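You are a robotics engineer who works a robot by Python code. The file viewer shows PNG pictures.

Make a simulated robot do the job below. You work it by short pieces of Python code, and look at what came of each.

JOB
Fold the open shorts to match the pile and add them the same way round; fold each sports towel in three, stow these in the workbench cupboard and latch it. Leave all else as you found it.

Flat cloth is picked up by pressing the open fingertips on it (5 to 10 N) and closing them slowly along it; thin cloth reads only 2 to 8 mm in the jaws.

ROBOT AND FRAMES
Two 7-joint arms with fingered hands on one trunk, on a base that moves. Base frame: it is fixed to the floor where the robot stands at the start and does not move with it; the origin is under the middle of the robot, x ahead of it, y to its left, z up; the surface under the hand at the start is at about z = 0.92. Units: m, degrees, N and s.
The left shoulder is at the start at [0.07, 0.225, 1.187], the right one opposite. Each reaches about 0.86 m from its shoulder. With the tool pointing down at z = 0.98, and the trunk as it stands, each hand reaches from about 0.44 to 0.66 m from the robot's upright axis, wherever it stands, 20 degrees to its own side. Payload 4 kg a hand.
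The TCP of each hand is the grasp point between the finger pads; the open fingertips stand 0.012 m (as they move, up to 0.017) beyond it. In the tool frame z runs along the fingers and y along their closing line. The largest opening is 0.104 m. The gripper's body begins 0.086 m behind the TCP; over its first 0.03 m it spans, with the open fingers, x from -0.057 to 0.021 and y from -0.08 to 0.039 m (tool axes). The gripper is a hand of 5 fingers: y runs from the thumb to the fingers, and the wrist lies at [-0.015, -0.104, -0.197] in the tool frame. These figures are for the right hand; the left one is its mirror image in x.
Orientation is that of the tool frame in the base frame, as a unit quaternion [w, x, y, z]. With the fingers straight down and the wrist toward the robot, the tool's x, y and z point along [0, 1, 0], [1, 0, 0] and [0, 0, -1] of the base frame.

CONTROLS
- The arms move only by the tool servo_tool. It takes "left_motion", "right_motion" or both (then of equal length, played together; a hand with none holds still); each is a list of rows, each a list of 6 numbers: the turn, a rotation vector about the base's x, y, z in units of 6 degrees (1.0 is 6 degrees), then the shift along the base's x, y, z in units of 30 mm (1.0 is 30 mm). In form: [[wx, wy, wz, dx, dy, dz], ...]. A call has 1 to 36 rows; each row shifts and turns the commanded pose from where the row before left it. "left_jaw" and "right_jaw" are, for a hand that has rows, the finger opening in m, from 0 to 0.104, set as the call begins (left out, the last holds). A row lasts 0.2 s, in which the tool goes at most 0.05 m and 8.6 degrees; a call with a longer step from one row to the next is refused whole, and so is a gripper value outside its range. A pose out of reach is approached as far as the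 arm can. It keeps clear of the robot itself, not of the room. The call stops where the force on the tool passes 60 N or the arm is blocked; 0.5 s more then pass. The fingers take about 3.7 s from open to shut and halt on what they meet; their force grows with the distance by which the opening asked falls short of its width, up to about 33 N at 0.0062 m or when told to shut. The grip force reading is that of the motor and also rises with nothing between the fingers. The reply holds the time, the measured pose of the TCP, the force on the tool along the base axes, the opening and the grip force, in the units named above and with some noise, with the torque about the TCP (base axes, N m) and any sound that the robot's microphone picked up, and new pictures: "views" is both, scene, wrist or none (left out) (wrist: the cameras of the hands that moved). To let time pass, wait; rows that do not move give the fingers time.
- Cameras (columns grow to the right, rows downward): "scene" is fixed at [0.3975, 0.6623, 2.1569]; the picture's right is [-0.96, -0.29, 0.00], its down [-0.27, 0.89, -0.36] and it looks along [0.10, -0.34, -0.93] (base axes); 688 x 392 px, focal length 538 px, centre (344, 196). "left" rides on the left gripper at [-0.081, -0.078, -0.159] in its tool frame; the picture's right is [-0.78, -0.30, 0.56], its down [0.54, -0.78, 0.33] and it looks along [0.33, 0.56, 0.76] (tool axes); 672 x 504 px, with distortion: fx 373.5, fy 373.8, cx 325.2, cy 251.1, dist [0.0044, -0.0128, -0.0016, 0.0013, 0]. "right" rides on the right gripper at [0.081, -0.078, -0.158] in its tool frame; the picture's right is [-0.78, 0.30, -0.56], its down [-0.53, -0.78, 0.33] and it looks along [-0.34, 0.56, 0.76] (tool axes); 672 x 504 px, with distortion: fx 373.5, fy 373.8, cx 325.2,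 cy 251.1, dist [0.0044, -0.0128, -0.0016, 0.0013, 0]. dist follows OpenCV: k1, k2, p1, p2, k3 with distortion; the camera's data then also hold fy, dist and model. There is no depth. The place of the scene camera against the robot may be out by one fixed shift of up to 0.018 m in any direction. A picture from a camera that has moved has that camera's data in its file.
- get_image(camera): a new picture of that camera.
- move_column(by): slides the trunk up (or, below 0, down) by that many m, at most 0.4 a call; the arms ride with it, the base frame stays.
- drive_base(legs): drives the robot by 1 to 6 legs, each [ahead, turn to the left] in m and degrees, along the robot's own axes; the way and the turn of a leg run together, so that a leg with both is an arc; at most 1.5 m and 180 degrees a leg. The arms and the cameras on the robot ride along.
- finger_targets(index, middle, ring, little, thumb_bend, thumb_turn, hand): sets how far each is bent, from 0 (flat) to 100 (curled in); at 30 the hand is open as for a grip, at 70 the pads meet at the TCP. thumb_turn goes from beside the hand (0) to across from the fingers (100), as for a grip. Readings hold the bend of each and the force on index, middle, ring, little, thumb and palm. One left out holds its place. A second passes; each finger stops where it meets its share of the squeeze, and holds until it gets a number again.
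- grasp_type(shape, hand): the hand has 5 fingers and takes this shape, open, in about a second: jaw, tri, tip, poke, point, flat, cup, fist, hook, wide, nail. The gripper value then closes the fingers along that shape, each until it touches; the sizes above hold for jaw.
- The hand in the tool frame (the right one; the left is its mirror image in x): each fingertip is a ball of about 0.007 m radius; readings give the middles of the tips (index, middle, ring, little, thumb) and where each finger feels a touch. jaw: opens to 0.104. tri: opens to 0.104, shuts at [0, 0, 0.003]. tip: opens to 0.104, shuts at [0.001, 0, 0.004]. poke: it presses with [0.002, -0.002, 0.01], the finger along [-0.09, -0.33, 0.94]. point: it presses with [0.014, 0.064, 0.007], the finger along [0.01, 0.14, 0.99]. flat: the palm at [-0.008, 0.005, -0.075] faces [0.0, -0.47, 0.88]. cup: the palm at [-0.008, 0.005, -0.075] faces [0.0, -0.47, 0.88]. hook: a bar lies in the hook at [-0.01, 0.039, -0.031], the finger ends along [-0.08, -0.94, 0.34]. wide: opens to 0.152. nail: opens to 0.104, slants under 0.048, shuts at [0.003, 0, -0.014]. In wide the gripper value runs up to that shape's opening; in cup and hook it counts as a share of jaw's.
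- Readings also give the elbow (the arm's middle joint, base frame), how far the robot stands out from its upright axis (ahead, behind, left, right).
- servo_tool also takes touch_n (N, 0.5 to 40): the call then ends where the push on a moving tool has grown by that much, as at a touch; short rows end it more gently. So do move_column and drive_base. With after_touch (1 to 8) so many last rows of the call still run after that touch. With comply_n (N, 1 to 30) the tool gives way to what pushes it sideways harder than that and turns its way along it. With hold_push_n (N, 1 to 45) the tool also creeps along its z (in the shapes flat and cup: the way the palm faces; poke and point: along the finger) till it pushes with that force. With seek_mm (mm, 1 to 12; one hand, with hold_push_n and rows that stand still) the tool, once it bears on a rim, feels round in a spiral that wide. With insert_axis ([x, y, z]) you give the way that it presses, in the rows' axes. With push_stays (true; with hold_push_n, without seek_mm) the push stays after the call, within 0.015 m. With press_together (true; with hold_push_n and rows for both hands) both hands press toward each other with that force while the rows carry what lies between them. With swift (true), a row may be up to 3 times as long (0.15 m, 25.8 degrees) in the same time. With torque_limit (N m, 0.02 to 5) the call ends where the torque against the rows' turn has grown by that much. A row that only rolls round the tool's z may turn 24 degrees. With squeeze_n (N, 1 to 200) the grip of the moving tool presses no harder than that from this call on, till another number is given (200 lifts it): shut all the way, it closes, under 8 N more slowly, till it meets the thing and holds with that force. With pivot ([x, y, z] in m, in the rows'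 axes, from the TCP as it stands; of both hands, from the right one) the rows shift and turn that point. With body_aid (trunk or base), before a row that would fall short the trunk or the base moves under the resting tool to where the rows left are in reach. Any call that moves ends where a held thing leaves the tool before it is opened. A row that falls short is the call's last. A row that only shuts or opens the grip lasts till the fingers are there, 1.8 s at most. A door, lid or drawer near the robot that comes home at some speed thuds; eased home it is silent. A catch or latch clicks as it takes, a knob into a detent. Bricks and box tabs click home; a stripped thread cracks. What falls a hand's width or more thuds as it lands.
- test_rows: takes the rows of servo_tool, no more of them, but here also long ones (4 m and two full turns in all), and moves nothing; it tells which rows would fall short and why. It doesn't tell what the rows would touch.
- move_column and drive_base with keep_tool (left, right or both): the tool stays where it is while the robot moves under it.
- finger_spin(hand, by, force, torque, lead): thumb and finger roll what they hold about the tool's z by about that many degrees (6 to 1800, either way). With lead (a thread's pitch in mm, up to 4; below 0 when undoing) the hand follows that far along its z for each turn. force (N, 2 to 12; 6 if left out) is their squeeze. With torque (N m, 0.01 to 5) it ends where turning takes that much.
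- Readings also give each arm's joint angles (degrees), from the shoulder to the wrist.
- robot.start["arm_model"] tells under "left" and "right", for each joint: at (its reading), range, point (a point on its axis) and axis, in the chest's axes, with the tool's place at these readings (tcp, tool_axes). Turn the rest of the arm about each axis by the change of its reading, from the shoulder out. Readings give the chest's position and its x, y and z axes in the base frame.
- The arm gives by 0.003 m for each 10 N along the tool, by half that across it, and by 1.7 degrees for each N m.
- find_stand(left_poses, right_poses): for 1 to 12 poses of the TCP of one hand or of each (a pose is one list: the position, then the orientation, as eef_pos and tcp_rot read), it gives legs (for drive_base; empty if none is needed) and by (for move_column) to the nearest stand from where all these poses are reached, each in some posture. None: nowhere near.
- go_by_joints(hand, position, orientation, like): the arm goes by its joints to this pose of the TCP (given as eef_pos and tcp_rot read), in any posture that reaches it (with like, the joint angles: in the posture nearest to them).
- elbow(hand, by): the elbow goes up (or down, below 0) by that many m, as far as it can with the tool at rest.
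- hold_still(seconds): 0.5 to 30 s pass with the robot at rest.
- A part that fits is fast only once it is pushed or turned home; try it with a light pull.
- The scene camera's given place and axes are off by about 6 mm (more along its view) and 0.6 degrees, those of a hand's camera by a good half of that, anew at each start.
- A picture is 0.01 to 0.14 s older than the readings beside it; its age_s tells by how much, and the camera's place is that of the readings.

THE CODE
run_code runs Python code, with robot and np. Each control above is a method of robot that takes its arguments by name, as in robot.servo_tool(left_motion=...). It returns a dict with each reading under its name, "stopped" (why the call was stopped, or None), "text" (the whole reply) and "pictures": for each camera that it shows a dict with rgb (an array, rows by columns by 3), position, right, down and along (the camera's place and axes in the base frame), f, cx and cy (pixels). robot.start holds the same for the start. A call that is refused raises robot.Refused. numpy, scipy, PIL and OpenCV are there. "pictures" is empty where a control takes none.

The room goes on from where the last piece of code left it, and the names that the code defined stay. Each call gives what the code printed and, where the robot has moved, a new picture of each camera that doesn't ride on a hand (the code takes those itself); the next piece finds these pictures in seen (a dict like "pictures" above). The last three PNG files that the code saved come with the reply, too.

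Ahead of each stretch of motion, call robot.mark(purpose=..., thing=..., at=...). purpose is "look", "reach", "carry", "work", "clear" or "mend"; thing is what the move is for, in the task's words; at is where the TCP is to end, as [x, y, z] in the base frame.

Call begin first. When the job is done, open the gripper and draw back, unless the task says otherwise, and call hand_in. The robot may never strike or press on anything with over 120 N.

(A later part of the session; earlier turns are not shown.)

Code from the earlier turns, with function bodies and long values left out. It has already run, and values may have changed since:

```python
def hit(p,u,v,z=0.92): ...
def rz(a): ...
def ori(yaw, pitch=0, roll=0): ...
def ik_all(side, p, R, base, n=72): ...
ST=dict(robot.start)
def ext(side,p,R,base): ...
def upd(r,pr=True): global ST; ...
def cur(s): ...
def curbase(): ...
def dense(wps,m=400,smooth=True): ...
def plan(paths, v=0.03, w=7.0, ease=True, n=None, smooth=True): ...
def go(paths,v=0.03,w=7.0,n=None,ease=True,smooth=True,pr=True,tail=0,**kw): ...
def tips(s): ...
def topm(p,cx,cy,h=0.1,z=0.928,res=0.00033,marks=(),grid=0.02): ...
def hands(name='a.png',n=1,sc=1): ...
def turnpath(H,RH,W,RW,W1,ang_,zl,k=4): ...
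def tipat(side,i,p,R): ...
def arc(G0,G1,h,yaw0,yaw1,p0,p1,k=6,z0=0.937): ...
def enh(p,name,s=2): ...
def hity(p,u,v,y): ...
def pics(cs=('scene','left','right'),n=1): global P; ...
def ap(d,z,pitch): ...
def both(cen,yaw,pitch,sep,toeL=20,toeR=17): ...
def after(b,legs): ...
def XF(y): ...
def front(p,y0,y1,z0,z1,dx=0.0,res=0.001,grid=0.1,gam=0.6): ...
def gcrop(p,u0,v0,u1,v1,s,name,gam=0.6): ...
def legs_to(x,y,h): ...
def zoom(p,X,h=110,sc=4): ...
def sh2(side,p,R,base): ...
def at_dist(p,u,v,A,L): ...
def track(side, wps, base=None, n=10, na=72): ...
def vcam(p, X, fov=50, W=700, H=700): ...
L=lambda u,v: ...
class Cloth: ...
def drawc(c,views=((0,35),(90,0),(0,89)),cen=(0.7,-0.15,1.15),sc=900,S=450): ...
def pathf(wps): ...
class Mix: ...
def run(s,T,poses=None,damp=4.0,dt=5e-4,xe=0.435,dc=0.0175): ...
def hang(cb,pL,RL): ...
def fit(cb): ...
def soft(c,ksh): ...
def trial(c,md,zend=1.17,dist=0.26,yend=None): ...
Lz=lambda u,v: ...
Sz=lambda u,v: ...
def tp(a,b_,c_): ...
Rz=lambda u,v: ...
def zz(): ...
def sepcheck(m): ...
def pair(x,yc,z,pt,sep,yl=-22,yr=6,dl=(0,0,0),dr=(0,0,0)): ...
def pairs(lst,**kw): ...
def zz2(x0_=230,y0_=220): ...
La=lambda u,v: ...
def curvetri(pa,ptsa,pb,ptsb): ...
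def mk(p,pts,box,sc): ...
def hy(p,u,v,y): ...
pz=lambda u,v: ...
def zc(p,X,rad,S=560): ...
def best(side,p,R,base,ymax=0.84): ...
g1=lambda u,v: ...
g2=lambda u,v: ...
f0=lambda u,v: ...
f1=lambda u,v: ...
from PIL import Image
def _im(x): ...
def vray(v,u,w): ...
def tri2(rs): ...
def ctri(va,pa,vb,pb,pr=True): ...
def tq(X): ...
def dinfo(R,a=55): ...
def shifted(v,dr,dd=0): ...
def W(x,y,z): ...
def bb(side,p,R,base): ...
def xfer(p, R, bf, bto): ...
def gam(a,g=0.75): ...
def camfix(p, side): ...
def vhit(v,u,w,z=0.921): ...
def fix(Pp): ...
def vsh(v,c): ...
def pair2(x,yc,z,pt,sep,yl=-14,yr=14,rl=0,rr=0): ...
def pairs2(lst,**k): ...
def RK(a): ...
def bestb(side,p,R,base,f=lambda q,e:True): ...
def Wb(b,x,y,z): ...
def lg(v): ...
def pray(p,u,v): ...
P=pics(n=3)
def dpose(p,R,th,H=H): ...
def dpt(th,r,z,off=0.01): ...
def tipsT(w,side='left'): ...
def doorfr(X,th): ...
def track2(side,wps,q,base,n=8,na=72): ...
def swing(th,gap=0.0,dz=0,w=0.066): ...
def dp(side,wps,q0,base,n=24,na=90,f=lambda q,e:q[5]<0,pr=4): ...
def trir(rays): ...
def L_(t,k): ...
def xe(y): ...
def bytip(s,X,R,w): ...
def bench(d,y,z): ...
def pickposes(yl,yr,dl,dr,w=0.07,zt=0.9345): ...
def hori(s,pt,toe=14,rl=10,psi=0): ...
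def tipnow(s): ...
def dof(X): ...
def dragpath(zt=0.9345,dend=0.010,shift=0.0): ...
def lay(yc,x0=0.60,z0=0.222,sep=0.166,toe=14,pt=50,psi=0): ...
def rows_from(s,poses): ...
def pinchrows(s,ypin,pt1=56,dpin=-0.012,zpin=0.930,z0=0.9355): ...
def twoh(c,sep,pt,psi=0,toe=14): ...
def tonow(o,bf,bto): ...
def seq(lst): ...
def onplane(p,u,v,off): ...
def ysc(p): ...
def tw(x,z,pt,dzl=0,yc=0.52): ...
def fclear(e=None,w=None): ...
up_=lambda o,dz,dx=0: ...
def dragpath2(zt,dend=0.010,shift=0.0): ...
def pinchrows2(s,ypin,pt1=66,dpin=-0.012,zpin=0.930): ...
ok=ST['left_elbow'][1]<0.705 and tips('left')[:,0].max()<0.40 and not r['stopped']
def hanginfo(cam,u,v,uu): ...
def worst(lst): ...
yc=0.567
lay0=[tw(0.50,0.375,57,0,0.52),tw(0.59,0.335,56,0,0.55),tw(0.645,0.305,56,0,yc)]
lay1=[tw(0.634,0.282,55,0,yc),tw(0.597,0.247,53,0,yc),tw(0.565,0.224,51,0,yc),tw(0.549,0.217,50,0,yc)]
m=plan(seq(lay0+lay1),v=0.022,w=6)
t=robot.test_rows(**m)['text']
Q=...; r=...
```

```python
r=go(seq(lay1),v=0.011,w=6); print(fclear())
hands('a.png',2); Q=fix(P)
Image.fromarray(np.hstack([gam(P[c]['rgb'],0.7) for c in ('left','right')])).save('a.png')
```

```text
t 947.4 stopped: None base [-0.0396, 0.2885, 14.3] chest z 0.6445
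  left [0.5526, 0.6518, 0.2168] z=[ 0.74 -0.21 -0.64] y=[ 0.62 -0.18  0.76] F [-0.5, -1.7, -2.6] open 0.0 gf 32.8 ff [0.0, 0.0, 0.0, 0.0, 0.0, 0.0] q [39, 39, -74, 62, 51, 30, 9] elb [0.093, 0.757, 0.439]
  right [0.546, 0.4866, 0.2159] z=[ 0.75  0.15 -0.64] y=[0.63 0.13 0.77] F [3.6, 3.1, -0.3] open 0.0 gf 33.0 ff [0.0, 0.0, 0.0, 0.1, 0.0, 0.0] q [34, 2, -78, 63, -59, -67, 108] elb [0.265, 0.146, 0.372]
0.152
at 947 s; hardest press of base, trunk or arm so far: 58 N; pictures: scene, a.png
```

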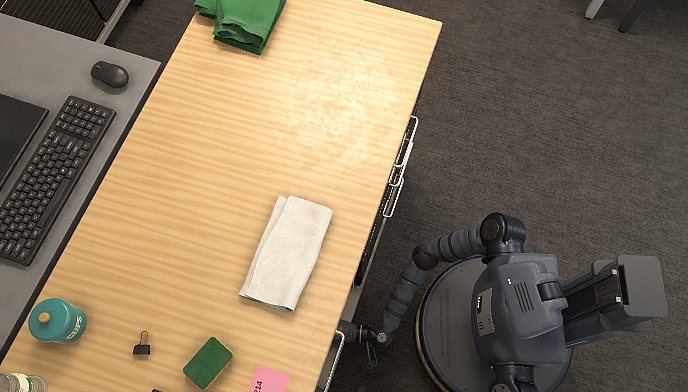

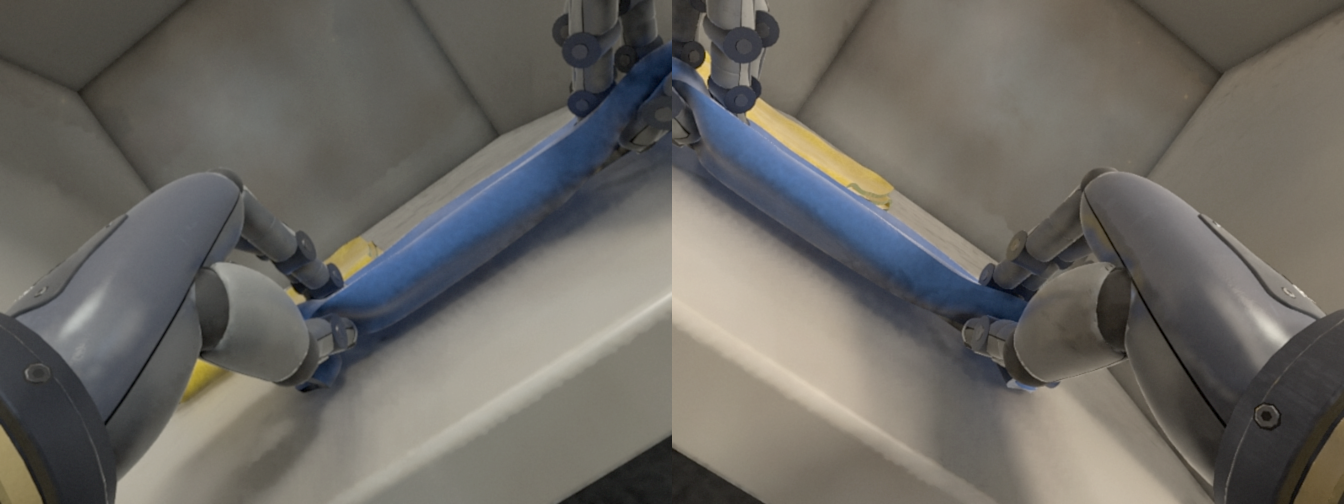

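```python
robot.mark(purpose='clear',thing='blue sports towel',at=[0.51,0.635,0.285])
rel=[tw(0.547,0.2225,50,0,yc),tw(0.535,0.2275,50,0,yc-0.001),tw(0.512,0.231,50,0,yc-0.003)]
b=curbase(); Rr=ori(b[2]+5,52,0); pR=Wb(b,0.41,-0.05,b[3]-0.245)
paths={'right':[(np.array([0.45,0.465,0.295]),ori(12,50,0)),(np.array([0.39,0.41,0.36]),ori(17,51,0)),(pR,Rr)],
       'left':[(np.array([0.508,0.645,0.26]),ori(-12,48,0)),(np.array([0.508,0.64,0.28]),ori(-4,43,-3)),(np.array([0.508,0.64,0.285]),ori(3,38,-5))]}
m=plan({s:seq(rel)[s]+paths[s] for s in paths},v=0.025,w=6); t=robot.test_rows(**m)['text']; print(len(m['left_motion']),t[:200])
for o in paths['left']:
    rl=ik_all('left',*o,b); print(round(min(0.811+0.105*(x[2][0]+0.13)-x[2][1] for x in rl),3))
if 'every row' in t:
    r=go(seq(rel),n=8,left_jaw=0.05,right_jaw=0.05)
    hands('a.png',2); Q=fix(P); Qlow=Q
    Image.fromarray(np.hstack([gam(P[c]['rgb'],0.7) for c in ('left','right')])).save('a.png')
```

```text
15 every row is in reach
left fingertips at the last pose, as now bent (base frame): [[0.515, 0.635, 0.285], [0.515, 0.647, 0.284], [0.503, 0.667, 0.282], [0.499, 0.683, 0.292], [0.5, 0.639, 0.275]]
righ
0.027
0.021
0.022
t 949.4 stopped: None base [-0.0396, 0.2885, 14.3] chest z 0.6441
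  left [0.5153, 0.6505, 0.2308] z=[ 0.74 -0.22 -0.64] y=[ 0.62 -0.18  0.77] F [0.0, 1.2, -3.3] open 0.0508 gf 0.1 ff [0.0, 0.0, 0.1, 0.1, 0.0, 0.1] q [33, 45, -68, 74, 54, 27, 3] elb [0.052, 0.777, 0.442]
  right [0.5087, 0.4849, 0.2318] z=[ 0.75  0.16 -0.64] y=[0.63 0.13 0.77] F [1.4, 0.4, 1.9] open 0.0502 gf 0.0 ff [0.0, 0.0, 0.1, 0.0, 0.0, 0.0] q [31, 4, -79, 73, -59, -72, 102] elb [0.256, 0.13, 0.363]
at 949 s; hardest press of base, trunk or arm so far: 58 N; pictures: scene, a.png
```

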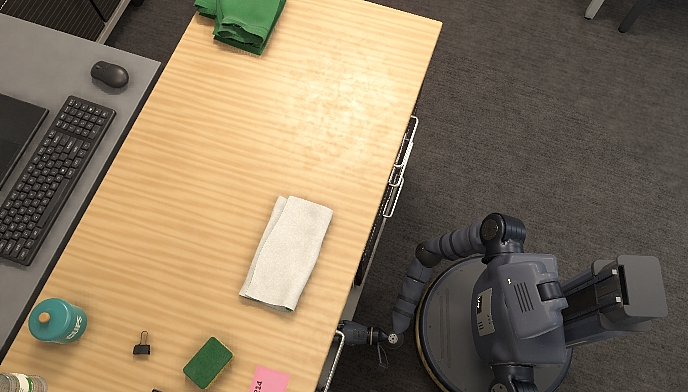

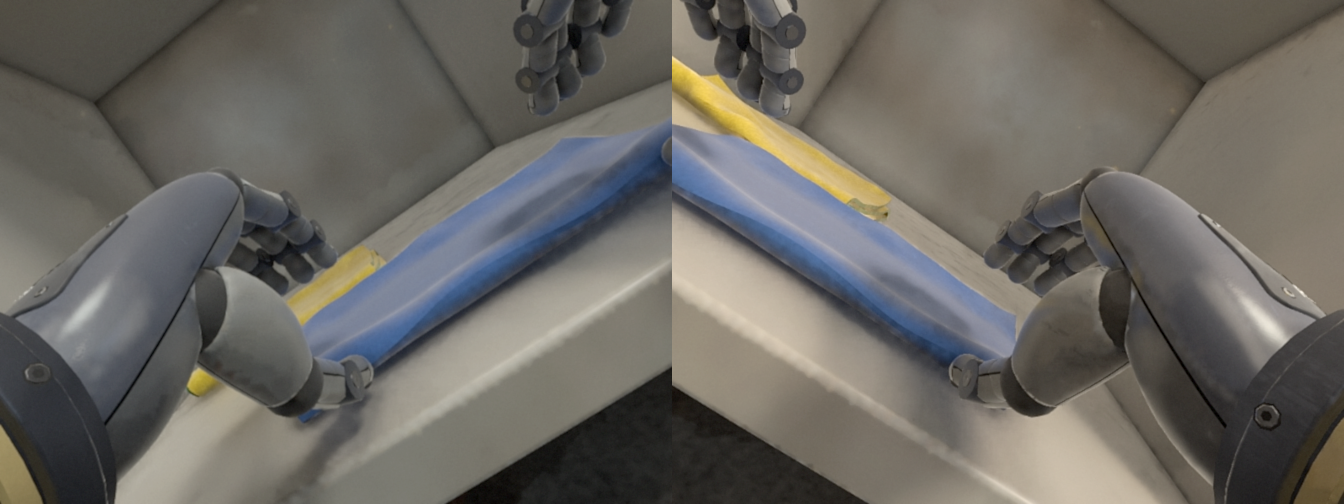

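```python
paths['left']=[(np.array([0.507,0.638,0.26]),ori(-9,48,0)),(np.array([0.51,0.625,0.28]),ori(2,42,-3)),(np.array([0.515,0.62,0.29]),ori(12,33,-7))]
for o in paths['left']:
    rl=ik_all('left',*o,b); print(round(min(0.811+0.105*(x[2][0]+0.13)-x[2][1] for x in rl),3))
m=plan(paths,v=0.025,w=6); t=robot.test_rows(**m)['text']; print(len(m['left_motion']),t[:100])
if 'every row' in t:
    r=go(paths,v=0.025,w=6,left_jaw=0.0,right_jaw=0.036)
    if not r['stopped']:
        robot.mark(purpose='reach',thing='blue sports towel',at=[0.56,0.555,0.209])
        r=upd(robot.drive_base(legs=[[0,-15]]))
    pics(('left',),3); Q=fix(P)
    Image.fromarray(np.hstack([gam(P['left']['rgb'],0.7),gam(topm(Q['left'],0.62,0.55,0.252,0.208,0.001),0.7)[:504,:504]])).save('a.png')
```

```text
0.029
0.031
0.037
14 every row is in reach
left fingertips at the last pose, as now bent (base frame): [[0.544, 0.622, 0.
t 952.6 stopped: None base [-0.0396, 0.2885, 14.3] chest z 0.644
  left [0.5149, 0.6198, 0.2896] z=[ 0.55  0.01 -0.83] y=[0.81 0.24 0.54] F [-0.9, -0.2, -2.8] open 0.0 gf 2.9 ff [0.1, 0.2, 0.0, 0.1, 0.1, 0.0] q [6, -7, 5, 102, 10, -39, -10] elb [0.036, 0.502, 0.321]
  right [0.3706, 0.3407, 0.3993] z=[ 0.74  0.26 -0.62] y=[0.58 0.21 0.79] F [2.3, 0.7, 2.2] open 0.0353 gf 0.0 ff [0.0, 0.0, 0.0, 0.0, 0.0, 0.0] q [23, 34, -83, 137, -60, -86, 76] elb [0.24, -0.043, 0.385]
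t 955.7 stopped: None base [-0.0428, 0.2901, -0.6] chest z 0.644
  left [0.5807, 0.4649, 0.2902] z=[ 0.54 -0.13 -0.83] y=[0.84 0.02 0.54] F [-0.7, 0.1, -3.4] open 0.0 gf 3.3 ff [0.0, 0.2, 0.0, 0.1, 0.0, 0.1] q [7, 11, -11, 102, 0, -38, 21] elb [0.094, 0.574, 0.324]
  right [0.369, 0.2333, 0.3992] z=[ 0.79  0.06 -0.62] y=[0.61 0.05 0.79] F [2.2, -0.6, 2.2] open 0.0353 gf 0.0 ff [0.0, 0.0, 0.0, 0.0, 0.1, 0.1] q [23, 34, -83, 137, -60, -86, 76] elb [0.144, -0.104, 0.384]
at 956 s; hardest press of base, trunk or arm so far: 58 N; pictures: scene, a.png
```

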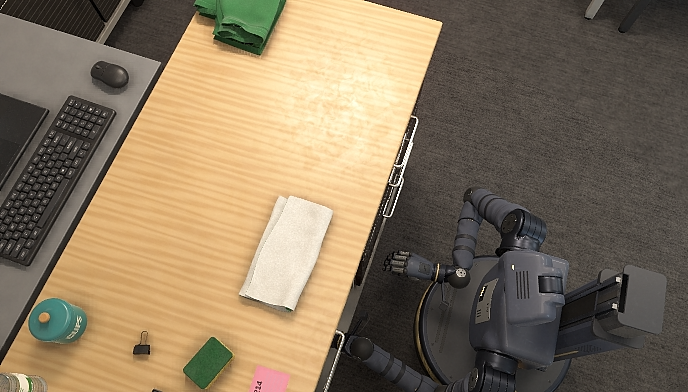

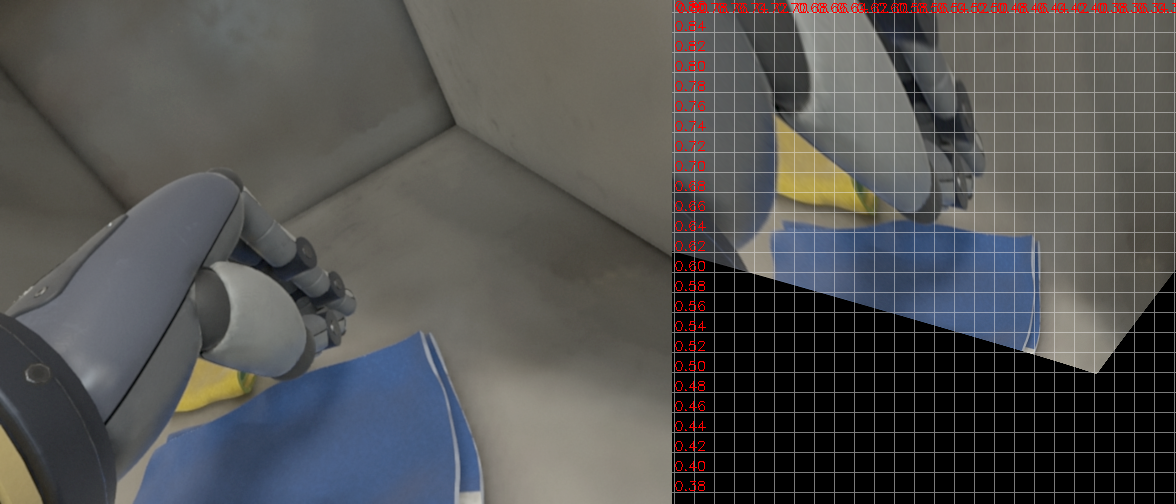

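```python
RP=ori(3,21,-12)
ap_=[(np.array([0.565,0.545,0.26]),RP),(np.array([0.562,0.558,0.222]),RP)]
sl=[(np.array([0.562,0.47,0.209]),RP),(np.array([0.60,0.435,0.209]),RP),(np.array([0.755,0.430,0.209]),RP)]
m=plan({'left':ap_+sl},v=0.02); t=robot.test_rows(**m)['text']; print(len(m['left_motion']),t[:200],ext('left',*sl[-1],curbase()))
if 'every row' in t:
    r=go({'left':ap_},v=0.02)
    if not r['stopped']:
        robot.mark(purpose='carry',thing='blue sports towel',at=[0.755,0.43,0.209])
        r=upd(robot.servo_tool(left_motion=[[0,0,0,0,0,-0.003/0.03]]*6,touch_n=5))
    print(tips('left')[:,2])
    pics(('left',),2); Q=fix(P)
    Image.fromarray(np.hstack([gam(P['left']['rgb'],0.7),gam(topm(Q['left'],0.6,0.55,0.168,0.206,0.000666),0.7)[:504,:504]])).save('a.png')
```

```text
24 every row is in reach
left fingertips at the last pose, as now bent (base frame): [[0.757, 0.423, 0.208], [0.758, 0.441, 0.205], [0.756, 0.458, 0.205], [0.753, 0.474, 0.214], [0.75, 0.432, 0.206]] 0.6303501676306812
t 958.0 stopped: None base [-0.0428, 0.2901, -0.6] chest z 0.644
  left [0.5621, 0.5582, 0.2217] z=[ 0.37 -0.18 -0.91] y=[0.93 0.13 0.35] F [-1.6, 0.4, 0.0] open 0.0 gf 3.3 ff [0.0, 0.0, 0.1, 0.1, 0.0, 0.0] q [6, 21, -6, 95, 16, -39, 20] elb [0.084, 0.632, 0.338]
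  right [0.369, 0.2333, 0.3991] z=[ 0.79  0.06 -0.62] y=[0.61 0.05 0.79] F [2.3, -0.5, 2.1] open 0.0353 gf 0.1 ff [0.1, 0.0, 0.0, 0.0, 0.1, 0.0] q [23, 34, -83, 137, -60, -86, 76] elb [0.143, -0.104, 0.384]
t 959.9 stopped: stopped in row 6 (left hand): the force on the tool changed by as much as was asked; the commanded pose now lies on the row's line, as far along as the tool got base [-0.0428, 0.2901, -0.6] chest z 0.6439
  left [0.563, 0.5581, 0.21] z=[ 0.37 -0.17 -0.91] y=[0.93 0.12 0.35] F [0.0, 1.2, 2.0] open 0.0 gf 32.9 ff [0.0, 0.1, 0.0, 0.0, 0.0, 0.0] q [6, 21, -7, 93, 16, -37, 20] elb [0.084, 0.63, 0.338]
  right [0.3689, 0.2332, 0.3992] z=[ 0.79  0.06 -0.62] y=[0.61 0.05 0.79] F [2.4, -0.5, 2.3] open 0.0353 gf 0.2 ff [0.0, 0.1, 0.1, 0.0, 0.0, 0.1] q [23, 34, -83, 137, -60, -86, 76] elb [0.143, -0.104, 0.384]
[0.2075 0.2061 0.2033 0.2129 0.2113]
at 960 s; hardest press of base, trunk or arm so far: 58 N; pictures: scene, a.png
```

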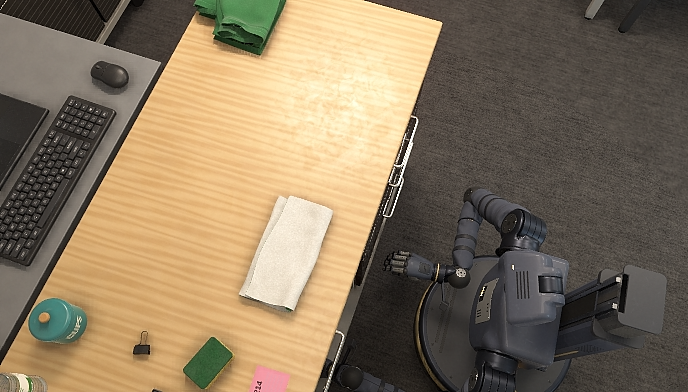

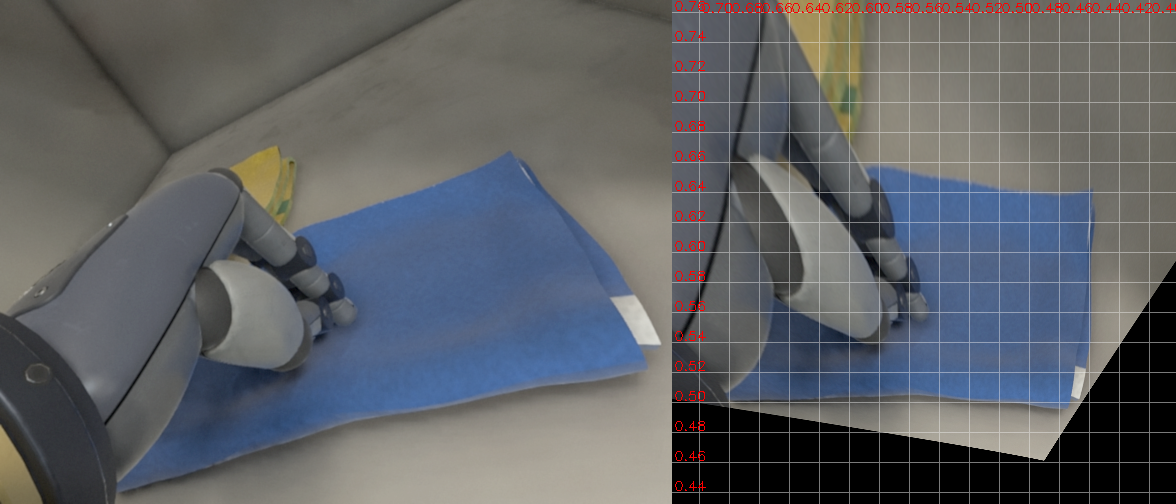

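```python
zs=0.2088
r=go({'left':[(np.array([0.562,0.552,zs]),RP),(np.array([0.56,0.48,zs]),RP),(np.array([0.572,0.436,zs]),RP)]},v=0.013)
pics(('left',),2); Q=fix(P)
Image.fromarray(np.hstack([gam(P['left']['rgb'],0.7),gam(topm(Q['left'],0.62,0.45,0.2,0.206,0.000793),0.7)[:504,:504]])).save('a.png')
```

```text
t 962.7 stopped: None base [-0.0428, 0.2901, -0.6] chest z 0.644
  left [0.5706, 0.4376, 0.2086] z=[ 0.37 -0.17 -0.91] y=[0.93 0.12 0.35] F [-2.4, 3.5, 3.3] open 0.0 gf 32.3 ff [0.0, 0.0, 0.0, 0.0, 0.0, 0.0] q [10, 12, -20, 92, -7, -42, 38] elb [0.108, 0.577, 0.328]
  right [0.3688, 0.2333, 0.399] z=[ 0.79  0.06 -0.62] y=[0.61 0.05 0.79] F [2.4, -0.3, 1.5] open 0.0353 gf 0.1 ff [0.1, 0.0, 0.1, 0.0, 0.1, 0.1] q [23, 34, -83, 137, -60, -86, 76] elb [0.143, -0.104, 0.384]
at 963 s; hardest press of base, trunk or arm so far: 58 N; pictures: scene, a.png
```

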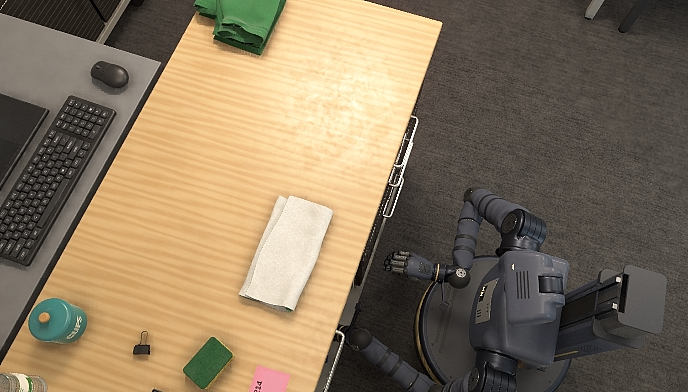

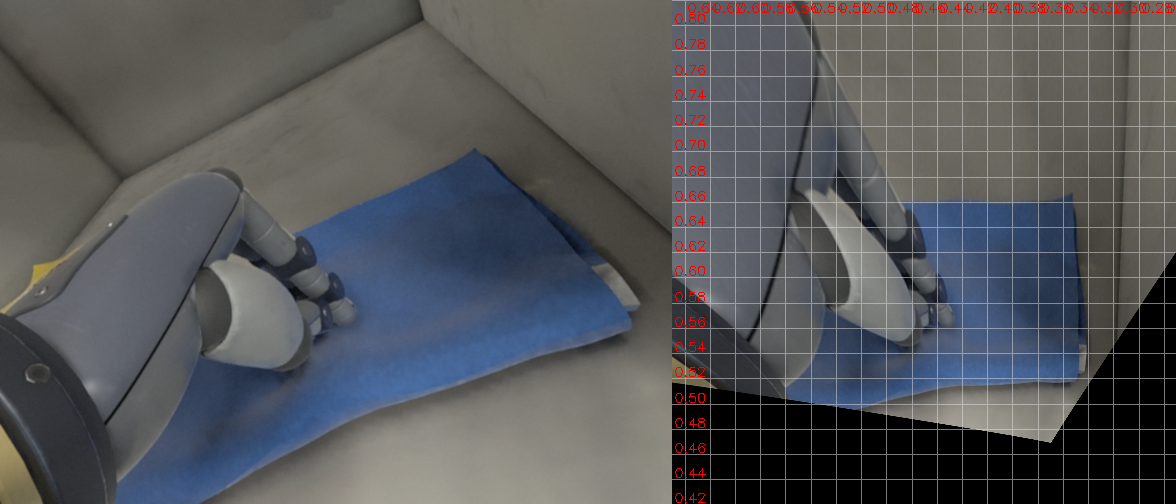

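```python
sl=[(np.array([0.61,0.427,zs]),rz(-4)@RP),(np.array([0.68,0.423,zs]),rz(-6)@RP),(np.array([0.752,0.42,zs]),rz(-6)@RP)]
m=plan({'left':sl},v=0.013); t=robot.test_rows(**m)['text']; print(len(m['left_motion']),t[:100],ext('left',*sl[-1],curbase()))
if 'every row' in t:
    r=go({'left':sl},v=0.013)
    pics(('left',),2); Q=fix(P)
    Image.fromarray(np.hstack([gam(P['left']['rgb'],0.7),gam(topm(Q['left'],0.77,0.45,0.2,0.206,0.000793),0.7)[:504,:504]])).save('a.png')
```

```text
17 every row is in reach
left fingertips at the last pose, as now bent (base frame): [[0.748, 0.413, 0. 0.6314337136556928
t 966.3 stopped: None base [-0.0428, 0.2901, -0.6] chest z 0.644
  left [0.7519, 0.4191, 0.2091] z=[ 0.34 -0.22 -0.91] y=[0.94 0.03 0.34] F [-3.0, 1.7, 1.0] open 0.0 gf 33.1 ff [0.1, 0.0, 0.0, 0.1, 0.1, 0.0] q [49, 4, -31, 30, 21, -18, 21] elb [0.295, 0.527, 0.442]
  right [0.3689, 0.2332, 0.3993] z=[ 0.79  0.06 -0.62] y=[0.61 0.05 0.79] F [2.4, -0.2, 1.6] open 0.0353 gf 0.1 ff [0.0, 0.0, 0.0, 0.1, 0.1, 0.1] q [23, 34, -83, 137, -60, -86, 76] elb [0.143, -0.104, 0.384]
at 966 s; hardest press of base, trunk or arm so far: 58 N; pictures: scene, a.png
```

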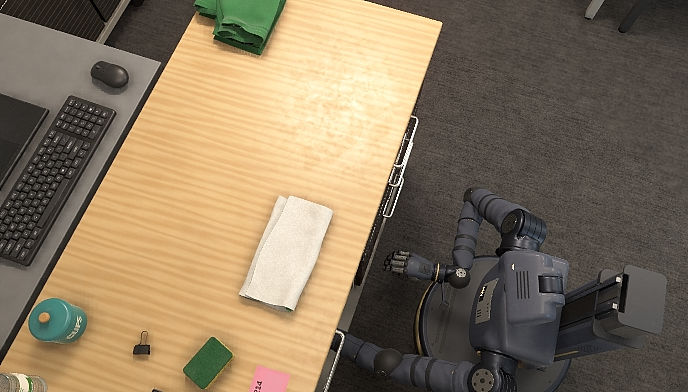

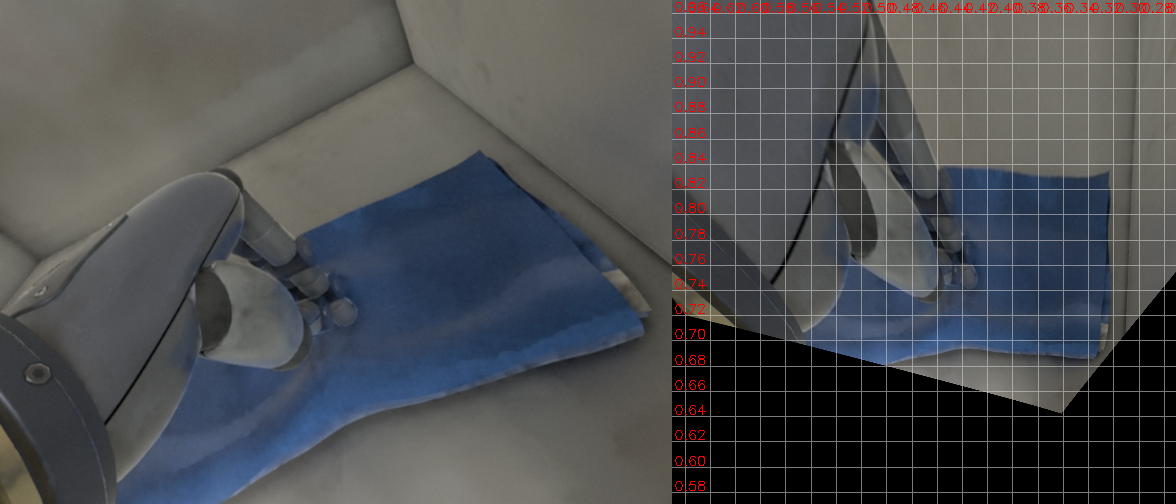

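```python
robot.mark(purpose='clear',thing='blue sports towel',at=[0.485,0.43,0.44])
r=upd(robot.move_column(by=0.23),False)
pics(('left',),3); Qa=fix(P)
lp=[(np.array([0.485,0.425,0.44]),ori(-8,22,-8))]
m=plan({'left':lp},v=0.035,w=7); t=robot.test_rows(**m)['text']; print(len(m['left_motion']),t[:100])
if 'every row' in t and not r['stopped']:
    r=go({'left':lp},v=0.035,w=7,left_jaw=0.07)
pics(('left',),3); Q=fix(P)
Image.fromarray(np.vstack([np.hstack([gam(q['left']['rgb'],0.7),gam(topm(q['left'],0.76,0.56,0.3,0.206,0.00119),0.7)[:504,:504]]) for q in (Qa,Q)])).save('a.png')
```

```text
10 every row is in reach
left fingertips at the last pose, as now bent (base frame): [[0.485, 0.418, 0.
t 972.3 stopped: None base [-0.0428, 0.2901, -0.6] chest z 0.8746
  left [0.4855, 0.4257, 0.4409] z=[ 0.35 -0.17 -0.92] y=[ 0.92 -0.08  0.37] F [1.5, 0.0, -1.7] open 0.0713 gf 0.1 ff [0.0, 0.0, 0.0, 0.1, 0.0, 0.1] q [-1, 21, -24, 107, -3, -40, 34] elb [0.046, 0.628, 0.563]
  right [0.3691, 0.2333, 0.6288] z=[ 0.79  0.06 -0.62] y=[0.61 0.05 0.79] F [1.0, 0.4, 0.9] open 0.0353 gf 0.1 ff [0.0, 0.0, 0.1, 0.0, 0.0, 0.0] q [23, 34, -83, 136, -60, -86, 77] elb [0.143, -0.104, 0.615]
at 972 s; hardest press of base, trunk or arm so far: 58 N; pictures: scene, a.png
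```

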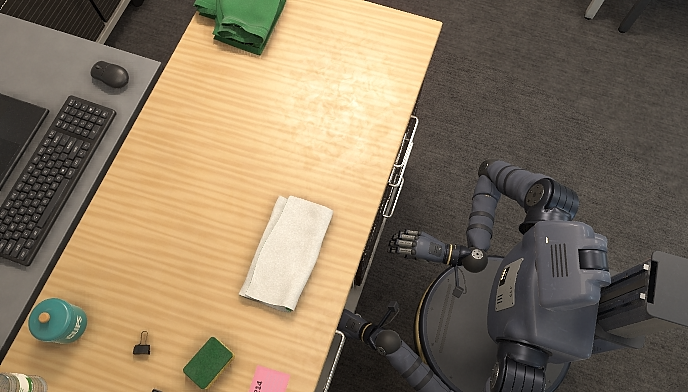

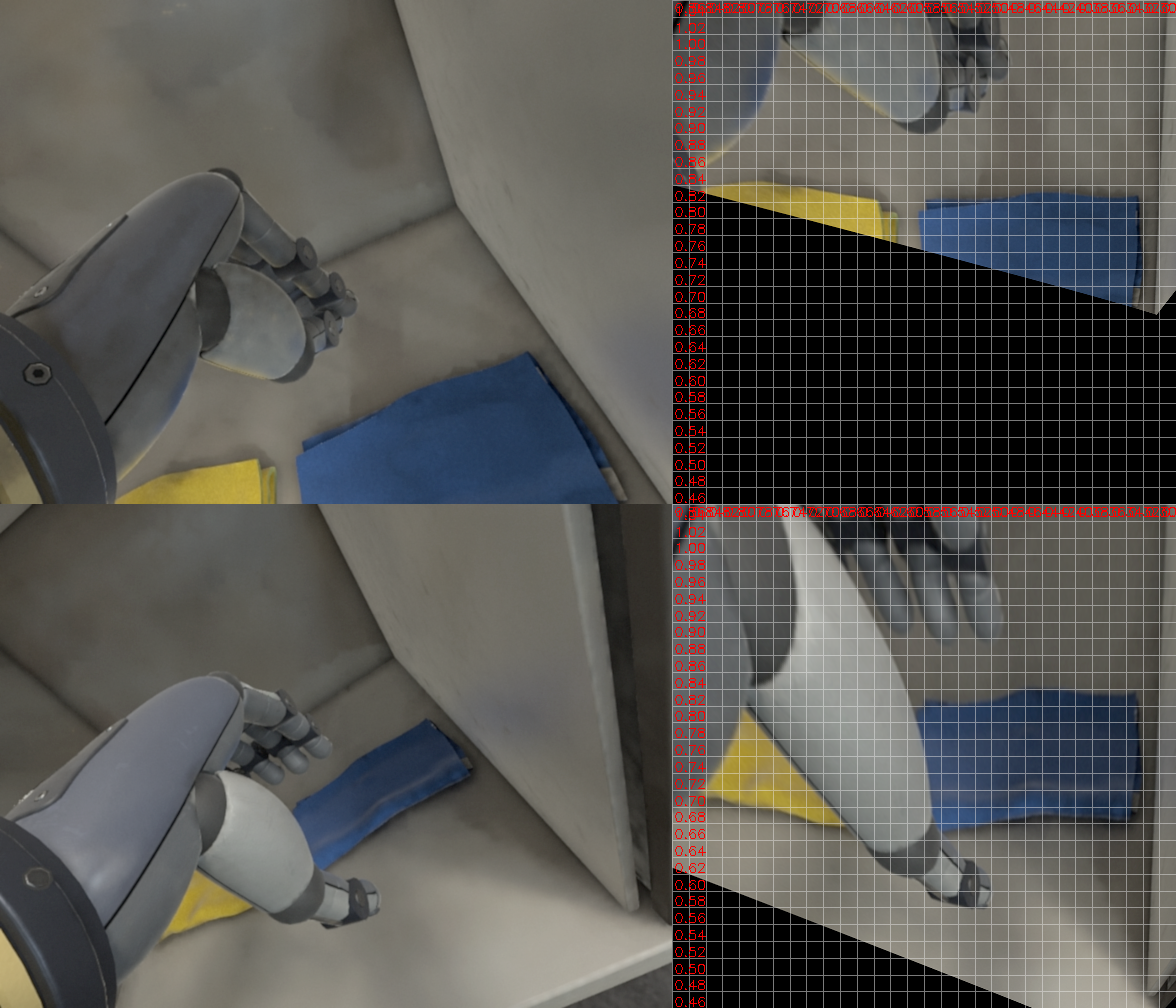

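```python
robot.mark(purpose='reach',thing='white sports towel',at=[0.565,0.475,0.94])
r=upd(robot.drive_base(legs=[[-0.105,10]]))
print(tips('left')[:,0].max(),tips('right')[:,0].max())
if not r['stopped'] and tips('left')[:,0].max()<0.41 and ST['left_elbow'][1]<0.71:
    r=upd(robot.move_column(by=0.4))
pics(('scene',),3); Q=fix(P)
Image.fromarray(topm(Q['scene'],0.6,0.39,0.2,0.935,0.0005)).save('t.png')
```

```text
t 973.7 stopped: None base [-0.1422, 0.2866, 8.9] chest z 0.8746
  left [0.3506, 0.504, 0.4409] z=[ 0.38 -0.11 -0.92] y=[0.93 0.07 0.37] F [-0.7, -0.2, -1.5] open 0.0713 gf 0.1 ff [0.1, 0.0, 0.1, 0.1, 0.0, 0.0] q [-1, 21, -24, 107, -3, -40, 34] elb [-0.116, 0.629, 0.564]
  right [0.2682, 0.2949, 0.6294] z=[ 0.77  0.19 -0.62] y=[0.6  0.15 0.79] F [2.6, -0.1, 0.4] open 0.0353 gf 0.2 ff [0.1, 0.1, 0.1, 0.1, 0.1, 0.1] q [23, 34, -83, 136, -60, -86, 76] elb [0.102, -0.075, 0.615]
0.3915 0.2907
t 979.1 stopped: None base [-0.142, 0.2866, 8.9] chest z 1.2753
  left [0.3507, 0.5041, 0.8402] z=[ 0.38 -0.11 -0.92] y=[0.93 0.08 0.37] F [-1.2, 1.0, -1.5] open 0.0713 gf 0.1 ff [0.0, 0.1, 0.0, 0.0, 0.1, 0.1] q [-1, 21, -24, 107, -3, -40, 34] elb [-0.116, 0.629, 0.964]
  right [0.269, 0.2948, 1.0291] z=[ 0.77  0.19 -0.62] y=[0.6  0.15 0.79] F [1.8, -0.1, 2.1] open 0.0353 gf 0.1 ff [0.0, 0.0, 0.0, 0.0, 0.0, 0.0] q [23, 34, -83, 136, -60, -86, 77] elb [0.102, -0.075, 1.015]
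at 979 s; hardest press of base, trunk or arm so far: 58 N; pictures: scene, t.png
```

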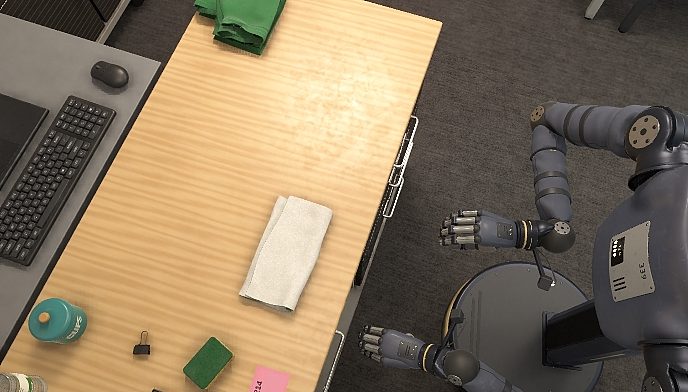

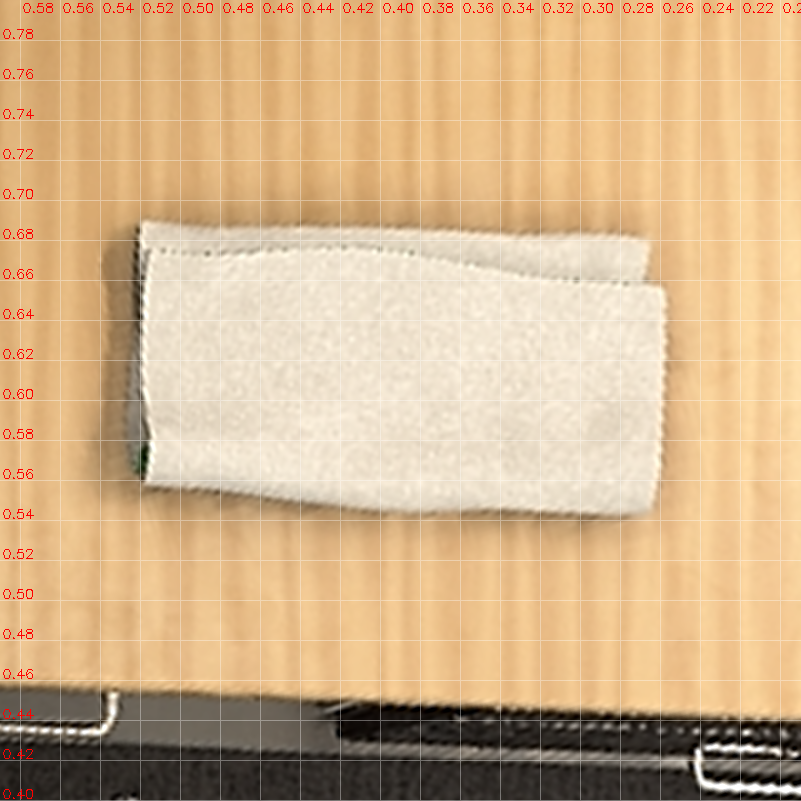

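```python
PW=pickposes(0.483,0.313,0.553-xe(0.483)+0.056,0.543-xe(0.313)+0.056,zt=0.9335)
paths={'left':[(np.array([0.36,0.495,0.93]),ori(-3,26,-8)),(np.array([0.40,0.485,0.995]),ori(-8,22,-9)),(np.array([0.485,0.48,1.012]),ori(-14,8,-10)),up_(PW['left']['press'],0.05,-0.005)],
       'right':[(np.array([0.33,0.295,1.03]),ori(13,42,2)),(np.array([0.40,0.30,1.03]),ori(12,28,5)),(np.array([0.48,0.305,1.018]),ori(12,10,9)),up_(PW['right']['press'],0.05,-0.005)]}
m=plan(paths,v=0.03,w=6); t=robot.test_rows(**m)['text']; print(len(m['left_motion']),t[:200]); sepcheck(m)
Pp,Rq=dense([cur('left')]+paths['left'])
for i in range(0,300,25):
    T=Pp[i]+tipsT(0.07)@Rq[i].as_matrix().T; print(round(dof(T[2]),3),T[2,2].round(3),round(dof(T[4]),3),T[4,2].round(3),end=' | ')
if 'every row' in t:
    r=go(paths,v=0.03,w=6,left_jaw=0.07,right_jaw=0.07)
    hands('a.png',2); Q=fix(P)
    mk_=np.vstack([PW[s]['press'][0]+tipsT(0.07,s)@PW[s]['press'][1].T for s in PW])
    Image.fromarray(np.hstack([topm(Q[c],0.6,0.39,0.17,0.937,0.0005,marks=mk_) for c in ('left','right')])).save('t.png')
```

```text
14 every row is in reach
left fingertips at the last pose, as now bent (base frame): [[0.599, 0.461, 0.987], [0.603, 0.477, 0.984], [0.609, 0.493, 0.985], [0.615, 0.508, 0.996], [0.519, 0.49, 0.987]]
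rig
[0.285 0.268 0.247 0.228 0.211 0.198 0.188 0.183 0.179 0.176 0.174 0.172
 0.171 0.171]
-0.065 0.852 -0.141 0.821 | -0.064 0.878 -0.14 0.846 | -0.062 0.902 -0.137 0.869 | -0.059 0.924 -0.134 0.89 | -0.055 0.945 -0.13 0.909 | -0.048 0.963 -0.124 0.929 | -0.037 0.982 -0.115 0.949 | -0.025 0.997 -0.104 0.966 | -0.01 1.006 -0.091 0.977 | 0.008 1.01 -0.075 0.985 | 0.032 1.013 -0.053 0.993 | 0.057 1.014 -0.03 0.999 | t 982.4 stopped: None base [-0.142, 0.2866, 8.9] chest z 1.2748
  left [0.5606, 0.4789, 0.9899] z=[-0.05 -0.16 -0.99] y=[ 0.96 -0.28 -0.  ] F [-1.4, 0.1, 1.0] open 0.0713 gf 0.1 ff [0.0, 0.0, 0.1, 0.0, 0.0, 0.1] q [60, 9, -34, 52, 46, -67, -2] elb [0.172, 0.604, 1.126]
  right [0.5505, 0.3085, 0.9896] z=[-0.04  0.17 -0.98] y=[ 0.98  0.2  -0.  ] F [-0.2, -0.8, 1.4] open 0.0693 gf 0.0 ff [0.0, 0.0, 0.0, 0.1, 0.0, 0.0] q [58, 20, -53, 75, 38, -69, 43] elb [0.249, 0.018, 1.12]
at 982 s; hardest press of base, trunk or arm so far: 58 N; pictures: scene, a.png, t.png
```

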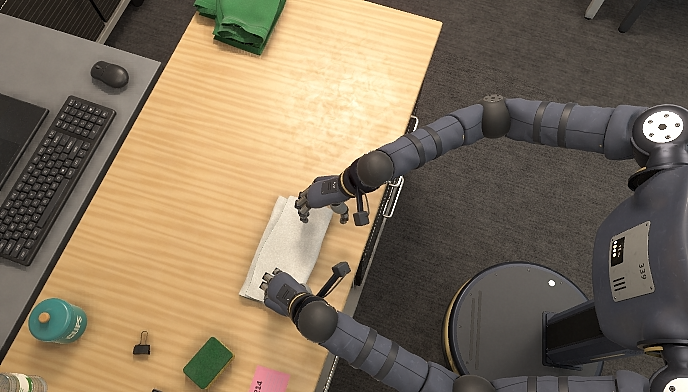

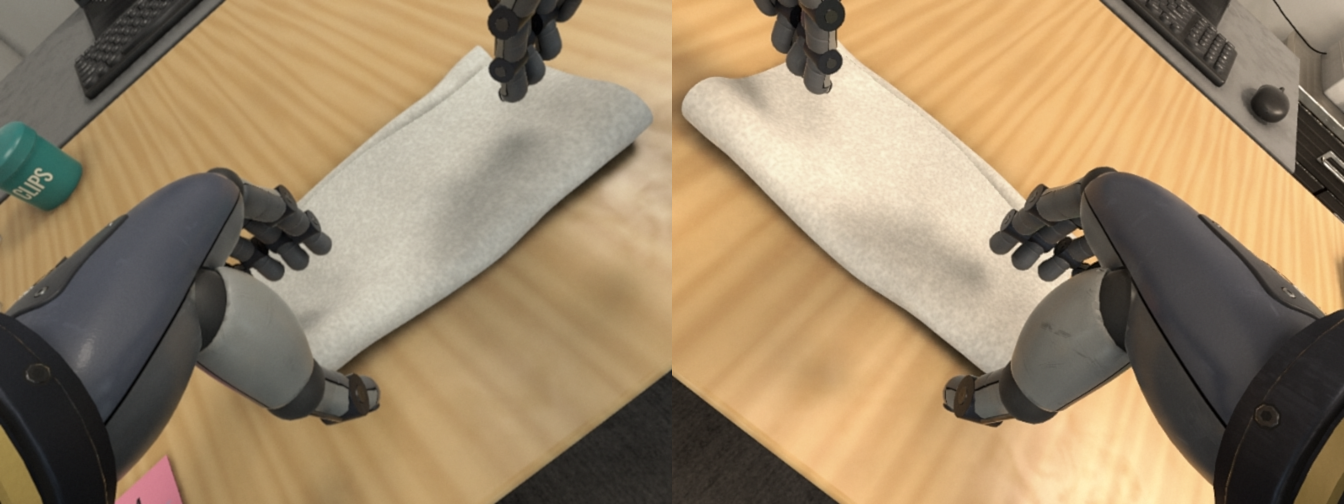

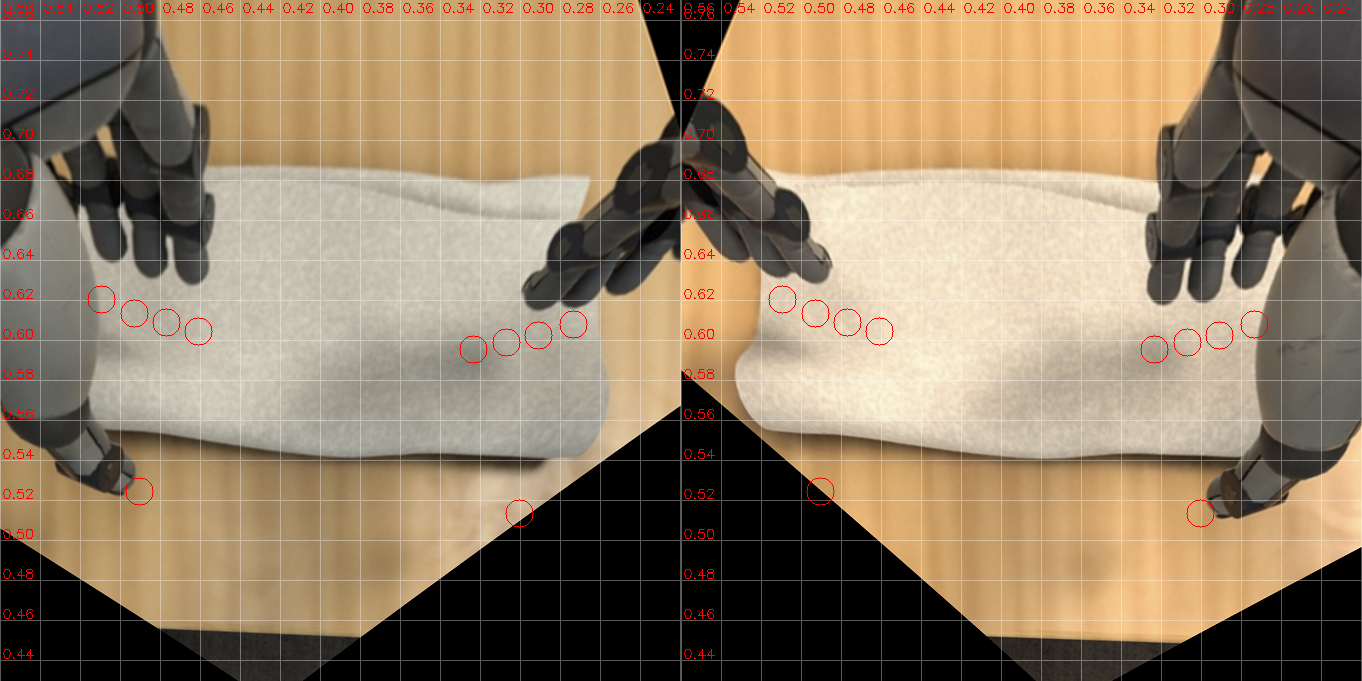

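```python
F0={s:ST[s+'_contact_force'][2] for s in ('left','right')}
r=go({s:[up_(PW[s]['press'],0.02),PW[s]['press']] for s in PW},v=0.011)
print({s:(round(ST[s+'_contact_force'][2]-F0[s],1),tips(s)[1]) for s in F0})
print(trir([pray(Q['left'],672,372),pray(Q['left'],500,503)]) if False else '', hit(Q['left'],672,372,0.9205).round(3),hit(Q['left'],497,503,0.9205).round(3),hit(Q['right'],0,375,0.9205).round(3),hit(Q['right'],165,503,0.9205).round(3))
```

```text
t 984.3 stopped: None base [-0.142, 0.2866, 8.9] chest z 1.2749
  left [0.5664, 0.478, 0.9415] z=[-0.04 -0.17 -0.98] y=[ 0.96 -0.28  0.01] F [-1.4, 2.6, 5.4] open 0.0709 gf 0.1 ff [0.0, 0.0, 0.0, 0.0, 0.0, 0.1] q [59, 7, -34, 44, 47, -60, -8] elb [0.172, 0.591, 1.117]
  right [0.5554, 0.3085, 0.9412] z=[-0.03  0.17 -0.99] y=[0.98 0.2  0.01] F [1.3, -1.3, 5.5] open 0.0693 gf 0.0 ff [0.0, 0.0, 0.1, 0.0, 0.0, 0.0] q [55, 19, -54, 70, 35, -62, 42] elb [0.24, 0.025, 1.103]
{'left': (4.4, array([0.6101, 0.4757, 0.937 ])), 'right': (4.1, array([0.5992, 0.3059, 0.9356]))}
 [0.449 0.376 0.92 ] [0.454 0.482 0.92 ] [0.451 0.412 0.92 ] [0.447 0.309 0.92 ]
at 984 s; hardest press of base, trunk or arm so far: 58 N; pictures: scene
```

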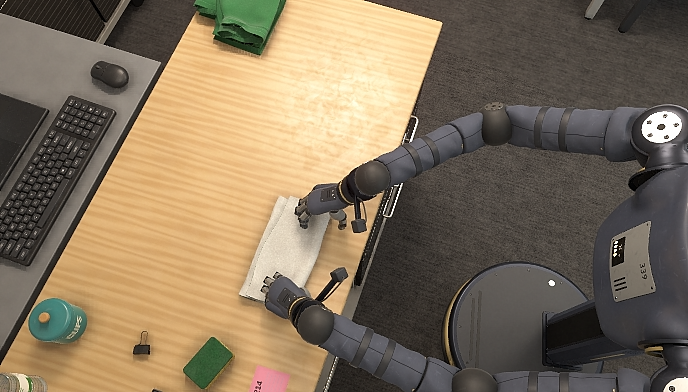

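```python
paths=dragpath2({'left':0.9365,'right':0.9353},shift=0.0)
pin=twoh(bench(-0.012,0.397,0.93),0.166,66)
full={s:paths[s]+[pin[s],(pin[s][0]+[0,0,0.12],pin[s][1])] for s in paths}
m=plan(full,v=0.02); t=robot.test_rows(**m)['text']; print(len(m['left_motion']),t[:100])
robot.mark(purpose='work',thing='white sports towel',at=paths['left'][-1][0].round(3).tolist())
if 'every row' in t:
    r=go(paths,v=0.014,w=5)
    print(tips('left')[[1,4]],tips('right')[[1,4]])
    hands('a.png',2); Q=fix(P)
    Image.fromarray(np.hstack([topm(Q[c],0.48,0.395,0.16,0.93,0.00072) for c in ('left','right','scene')])).save('t.png')
```

```text
23 every row is in reach
left fingertips at the last pose, as now bent (base frame): [[0.457, 0.469, 1.
t 987.7 stopped: None base [-0.142, 0.2866, 8.9] chest z 1.2741
  left [0.4204, 0.4808, 0.9232] z=[ 0.39 -0.24 -0.89] y=[ 0.88 -0.19  0.43] F [0.4, -0.8, 3.6] open 0.0716 gf 0.1 ff [0.1, 0.0, 0.0, 0.0, 0.0, 0.0] q [17, 26, -28, 103, 29, -41, 12] elb [-0.029, 0.667, 0.99]
  right [0.4143, 0.3161, 0.9222] z=[ 0.4   0.21 -0.89] y=[0.89 0.13 0.43] F [2.9, -0.9, 3.3] open 0.0696 gf 0.0 ff [0.1, 0.0, 0.0, 0.0, 0.0, 0.1] q [30, 29, -61, 110, -15, -65, 75] elb [0.14, -0.044, 1.021]
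[[0.4616 0.4823 0.9363]
 [0.3834 0.4885 0.902 ]] [[0.4561 0.3105 0.9355]
 [0.3774 0.3103 0.9006]]
at 988 s; hardest press of base, trunk or arm so far: 58 N; pictures: scene, a.png, t.png
```

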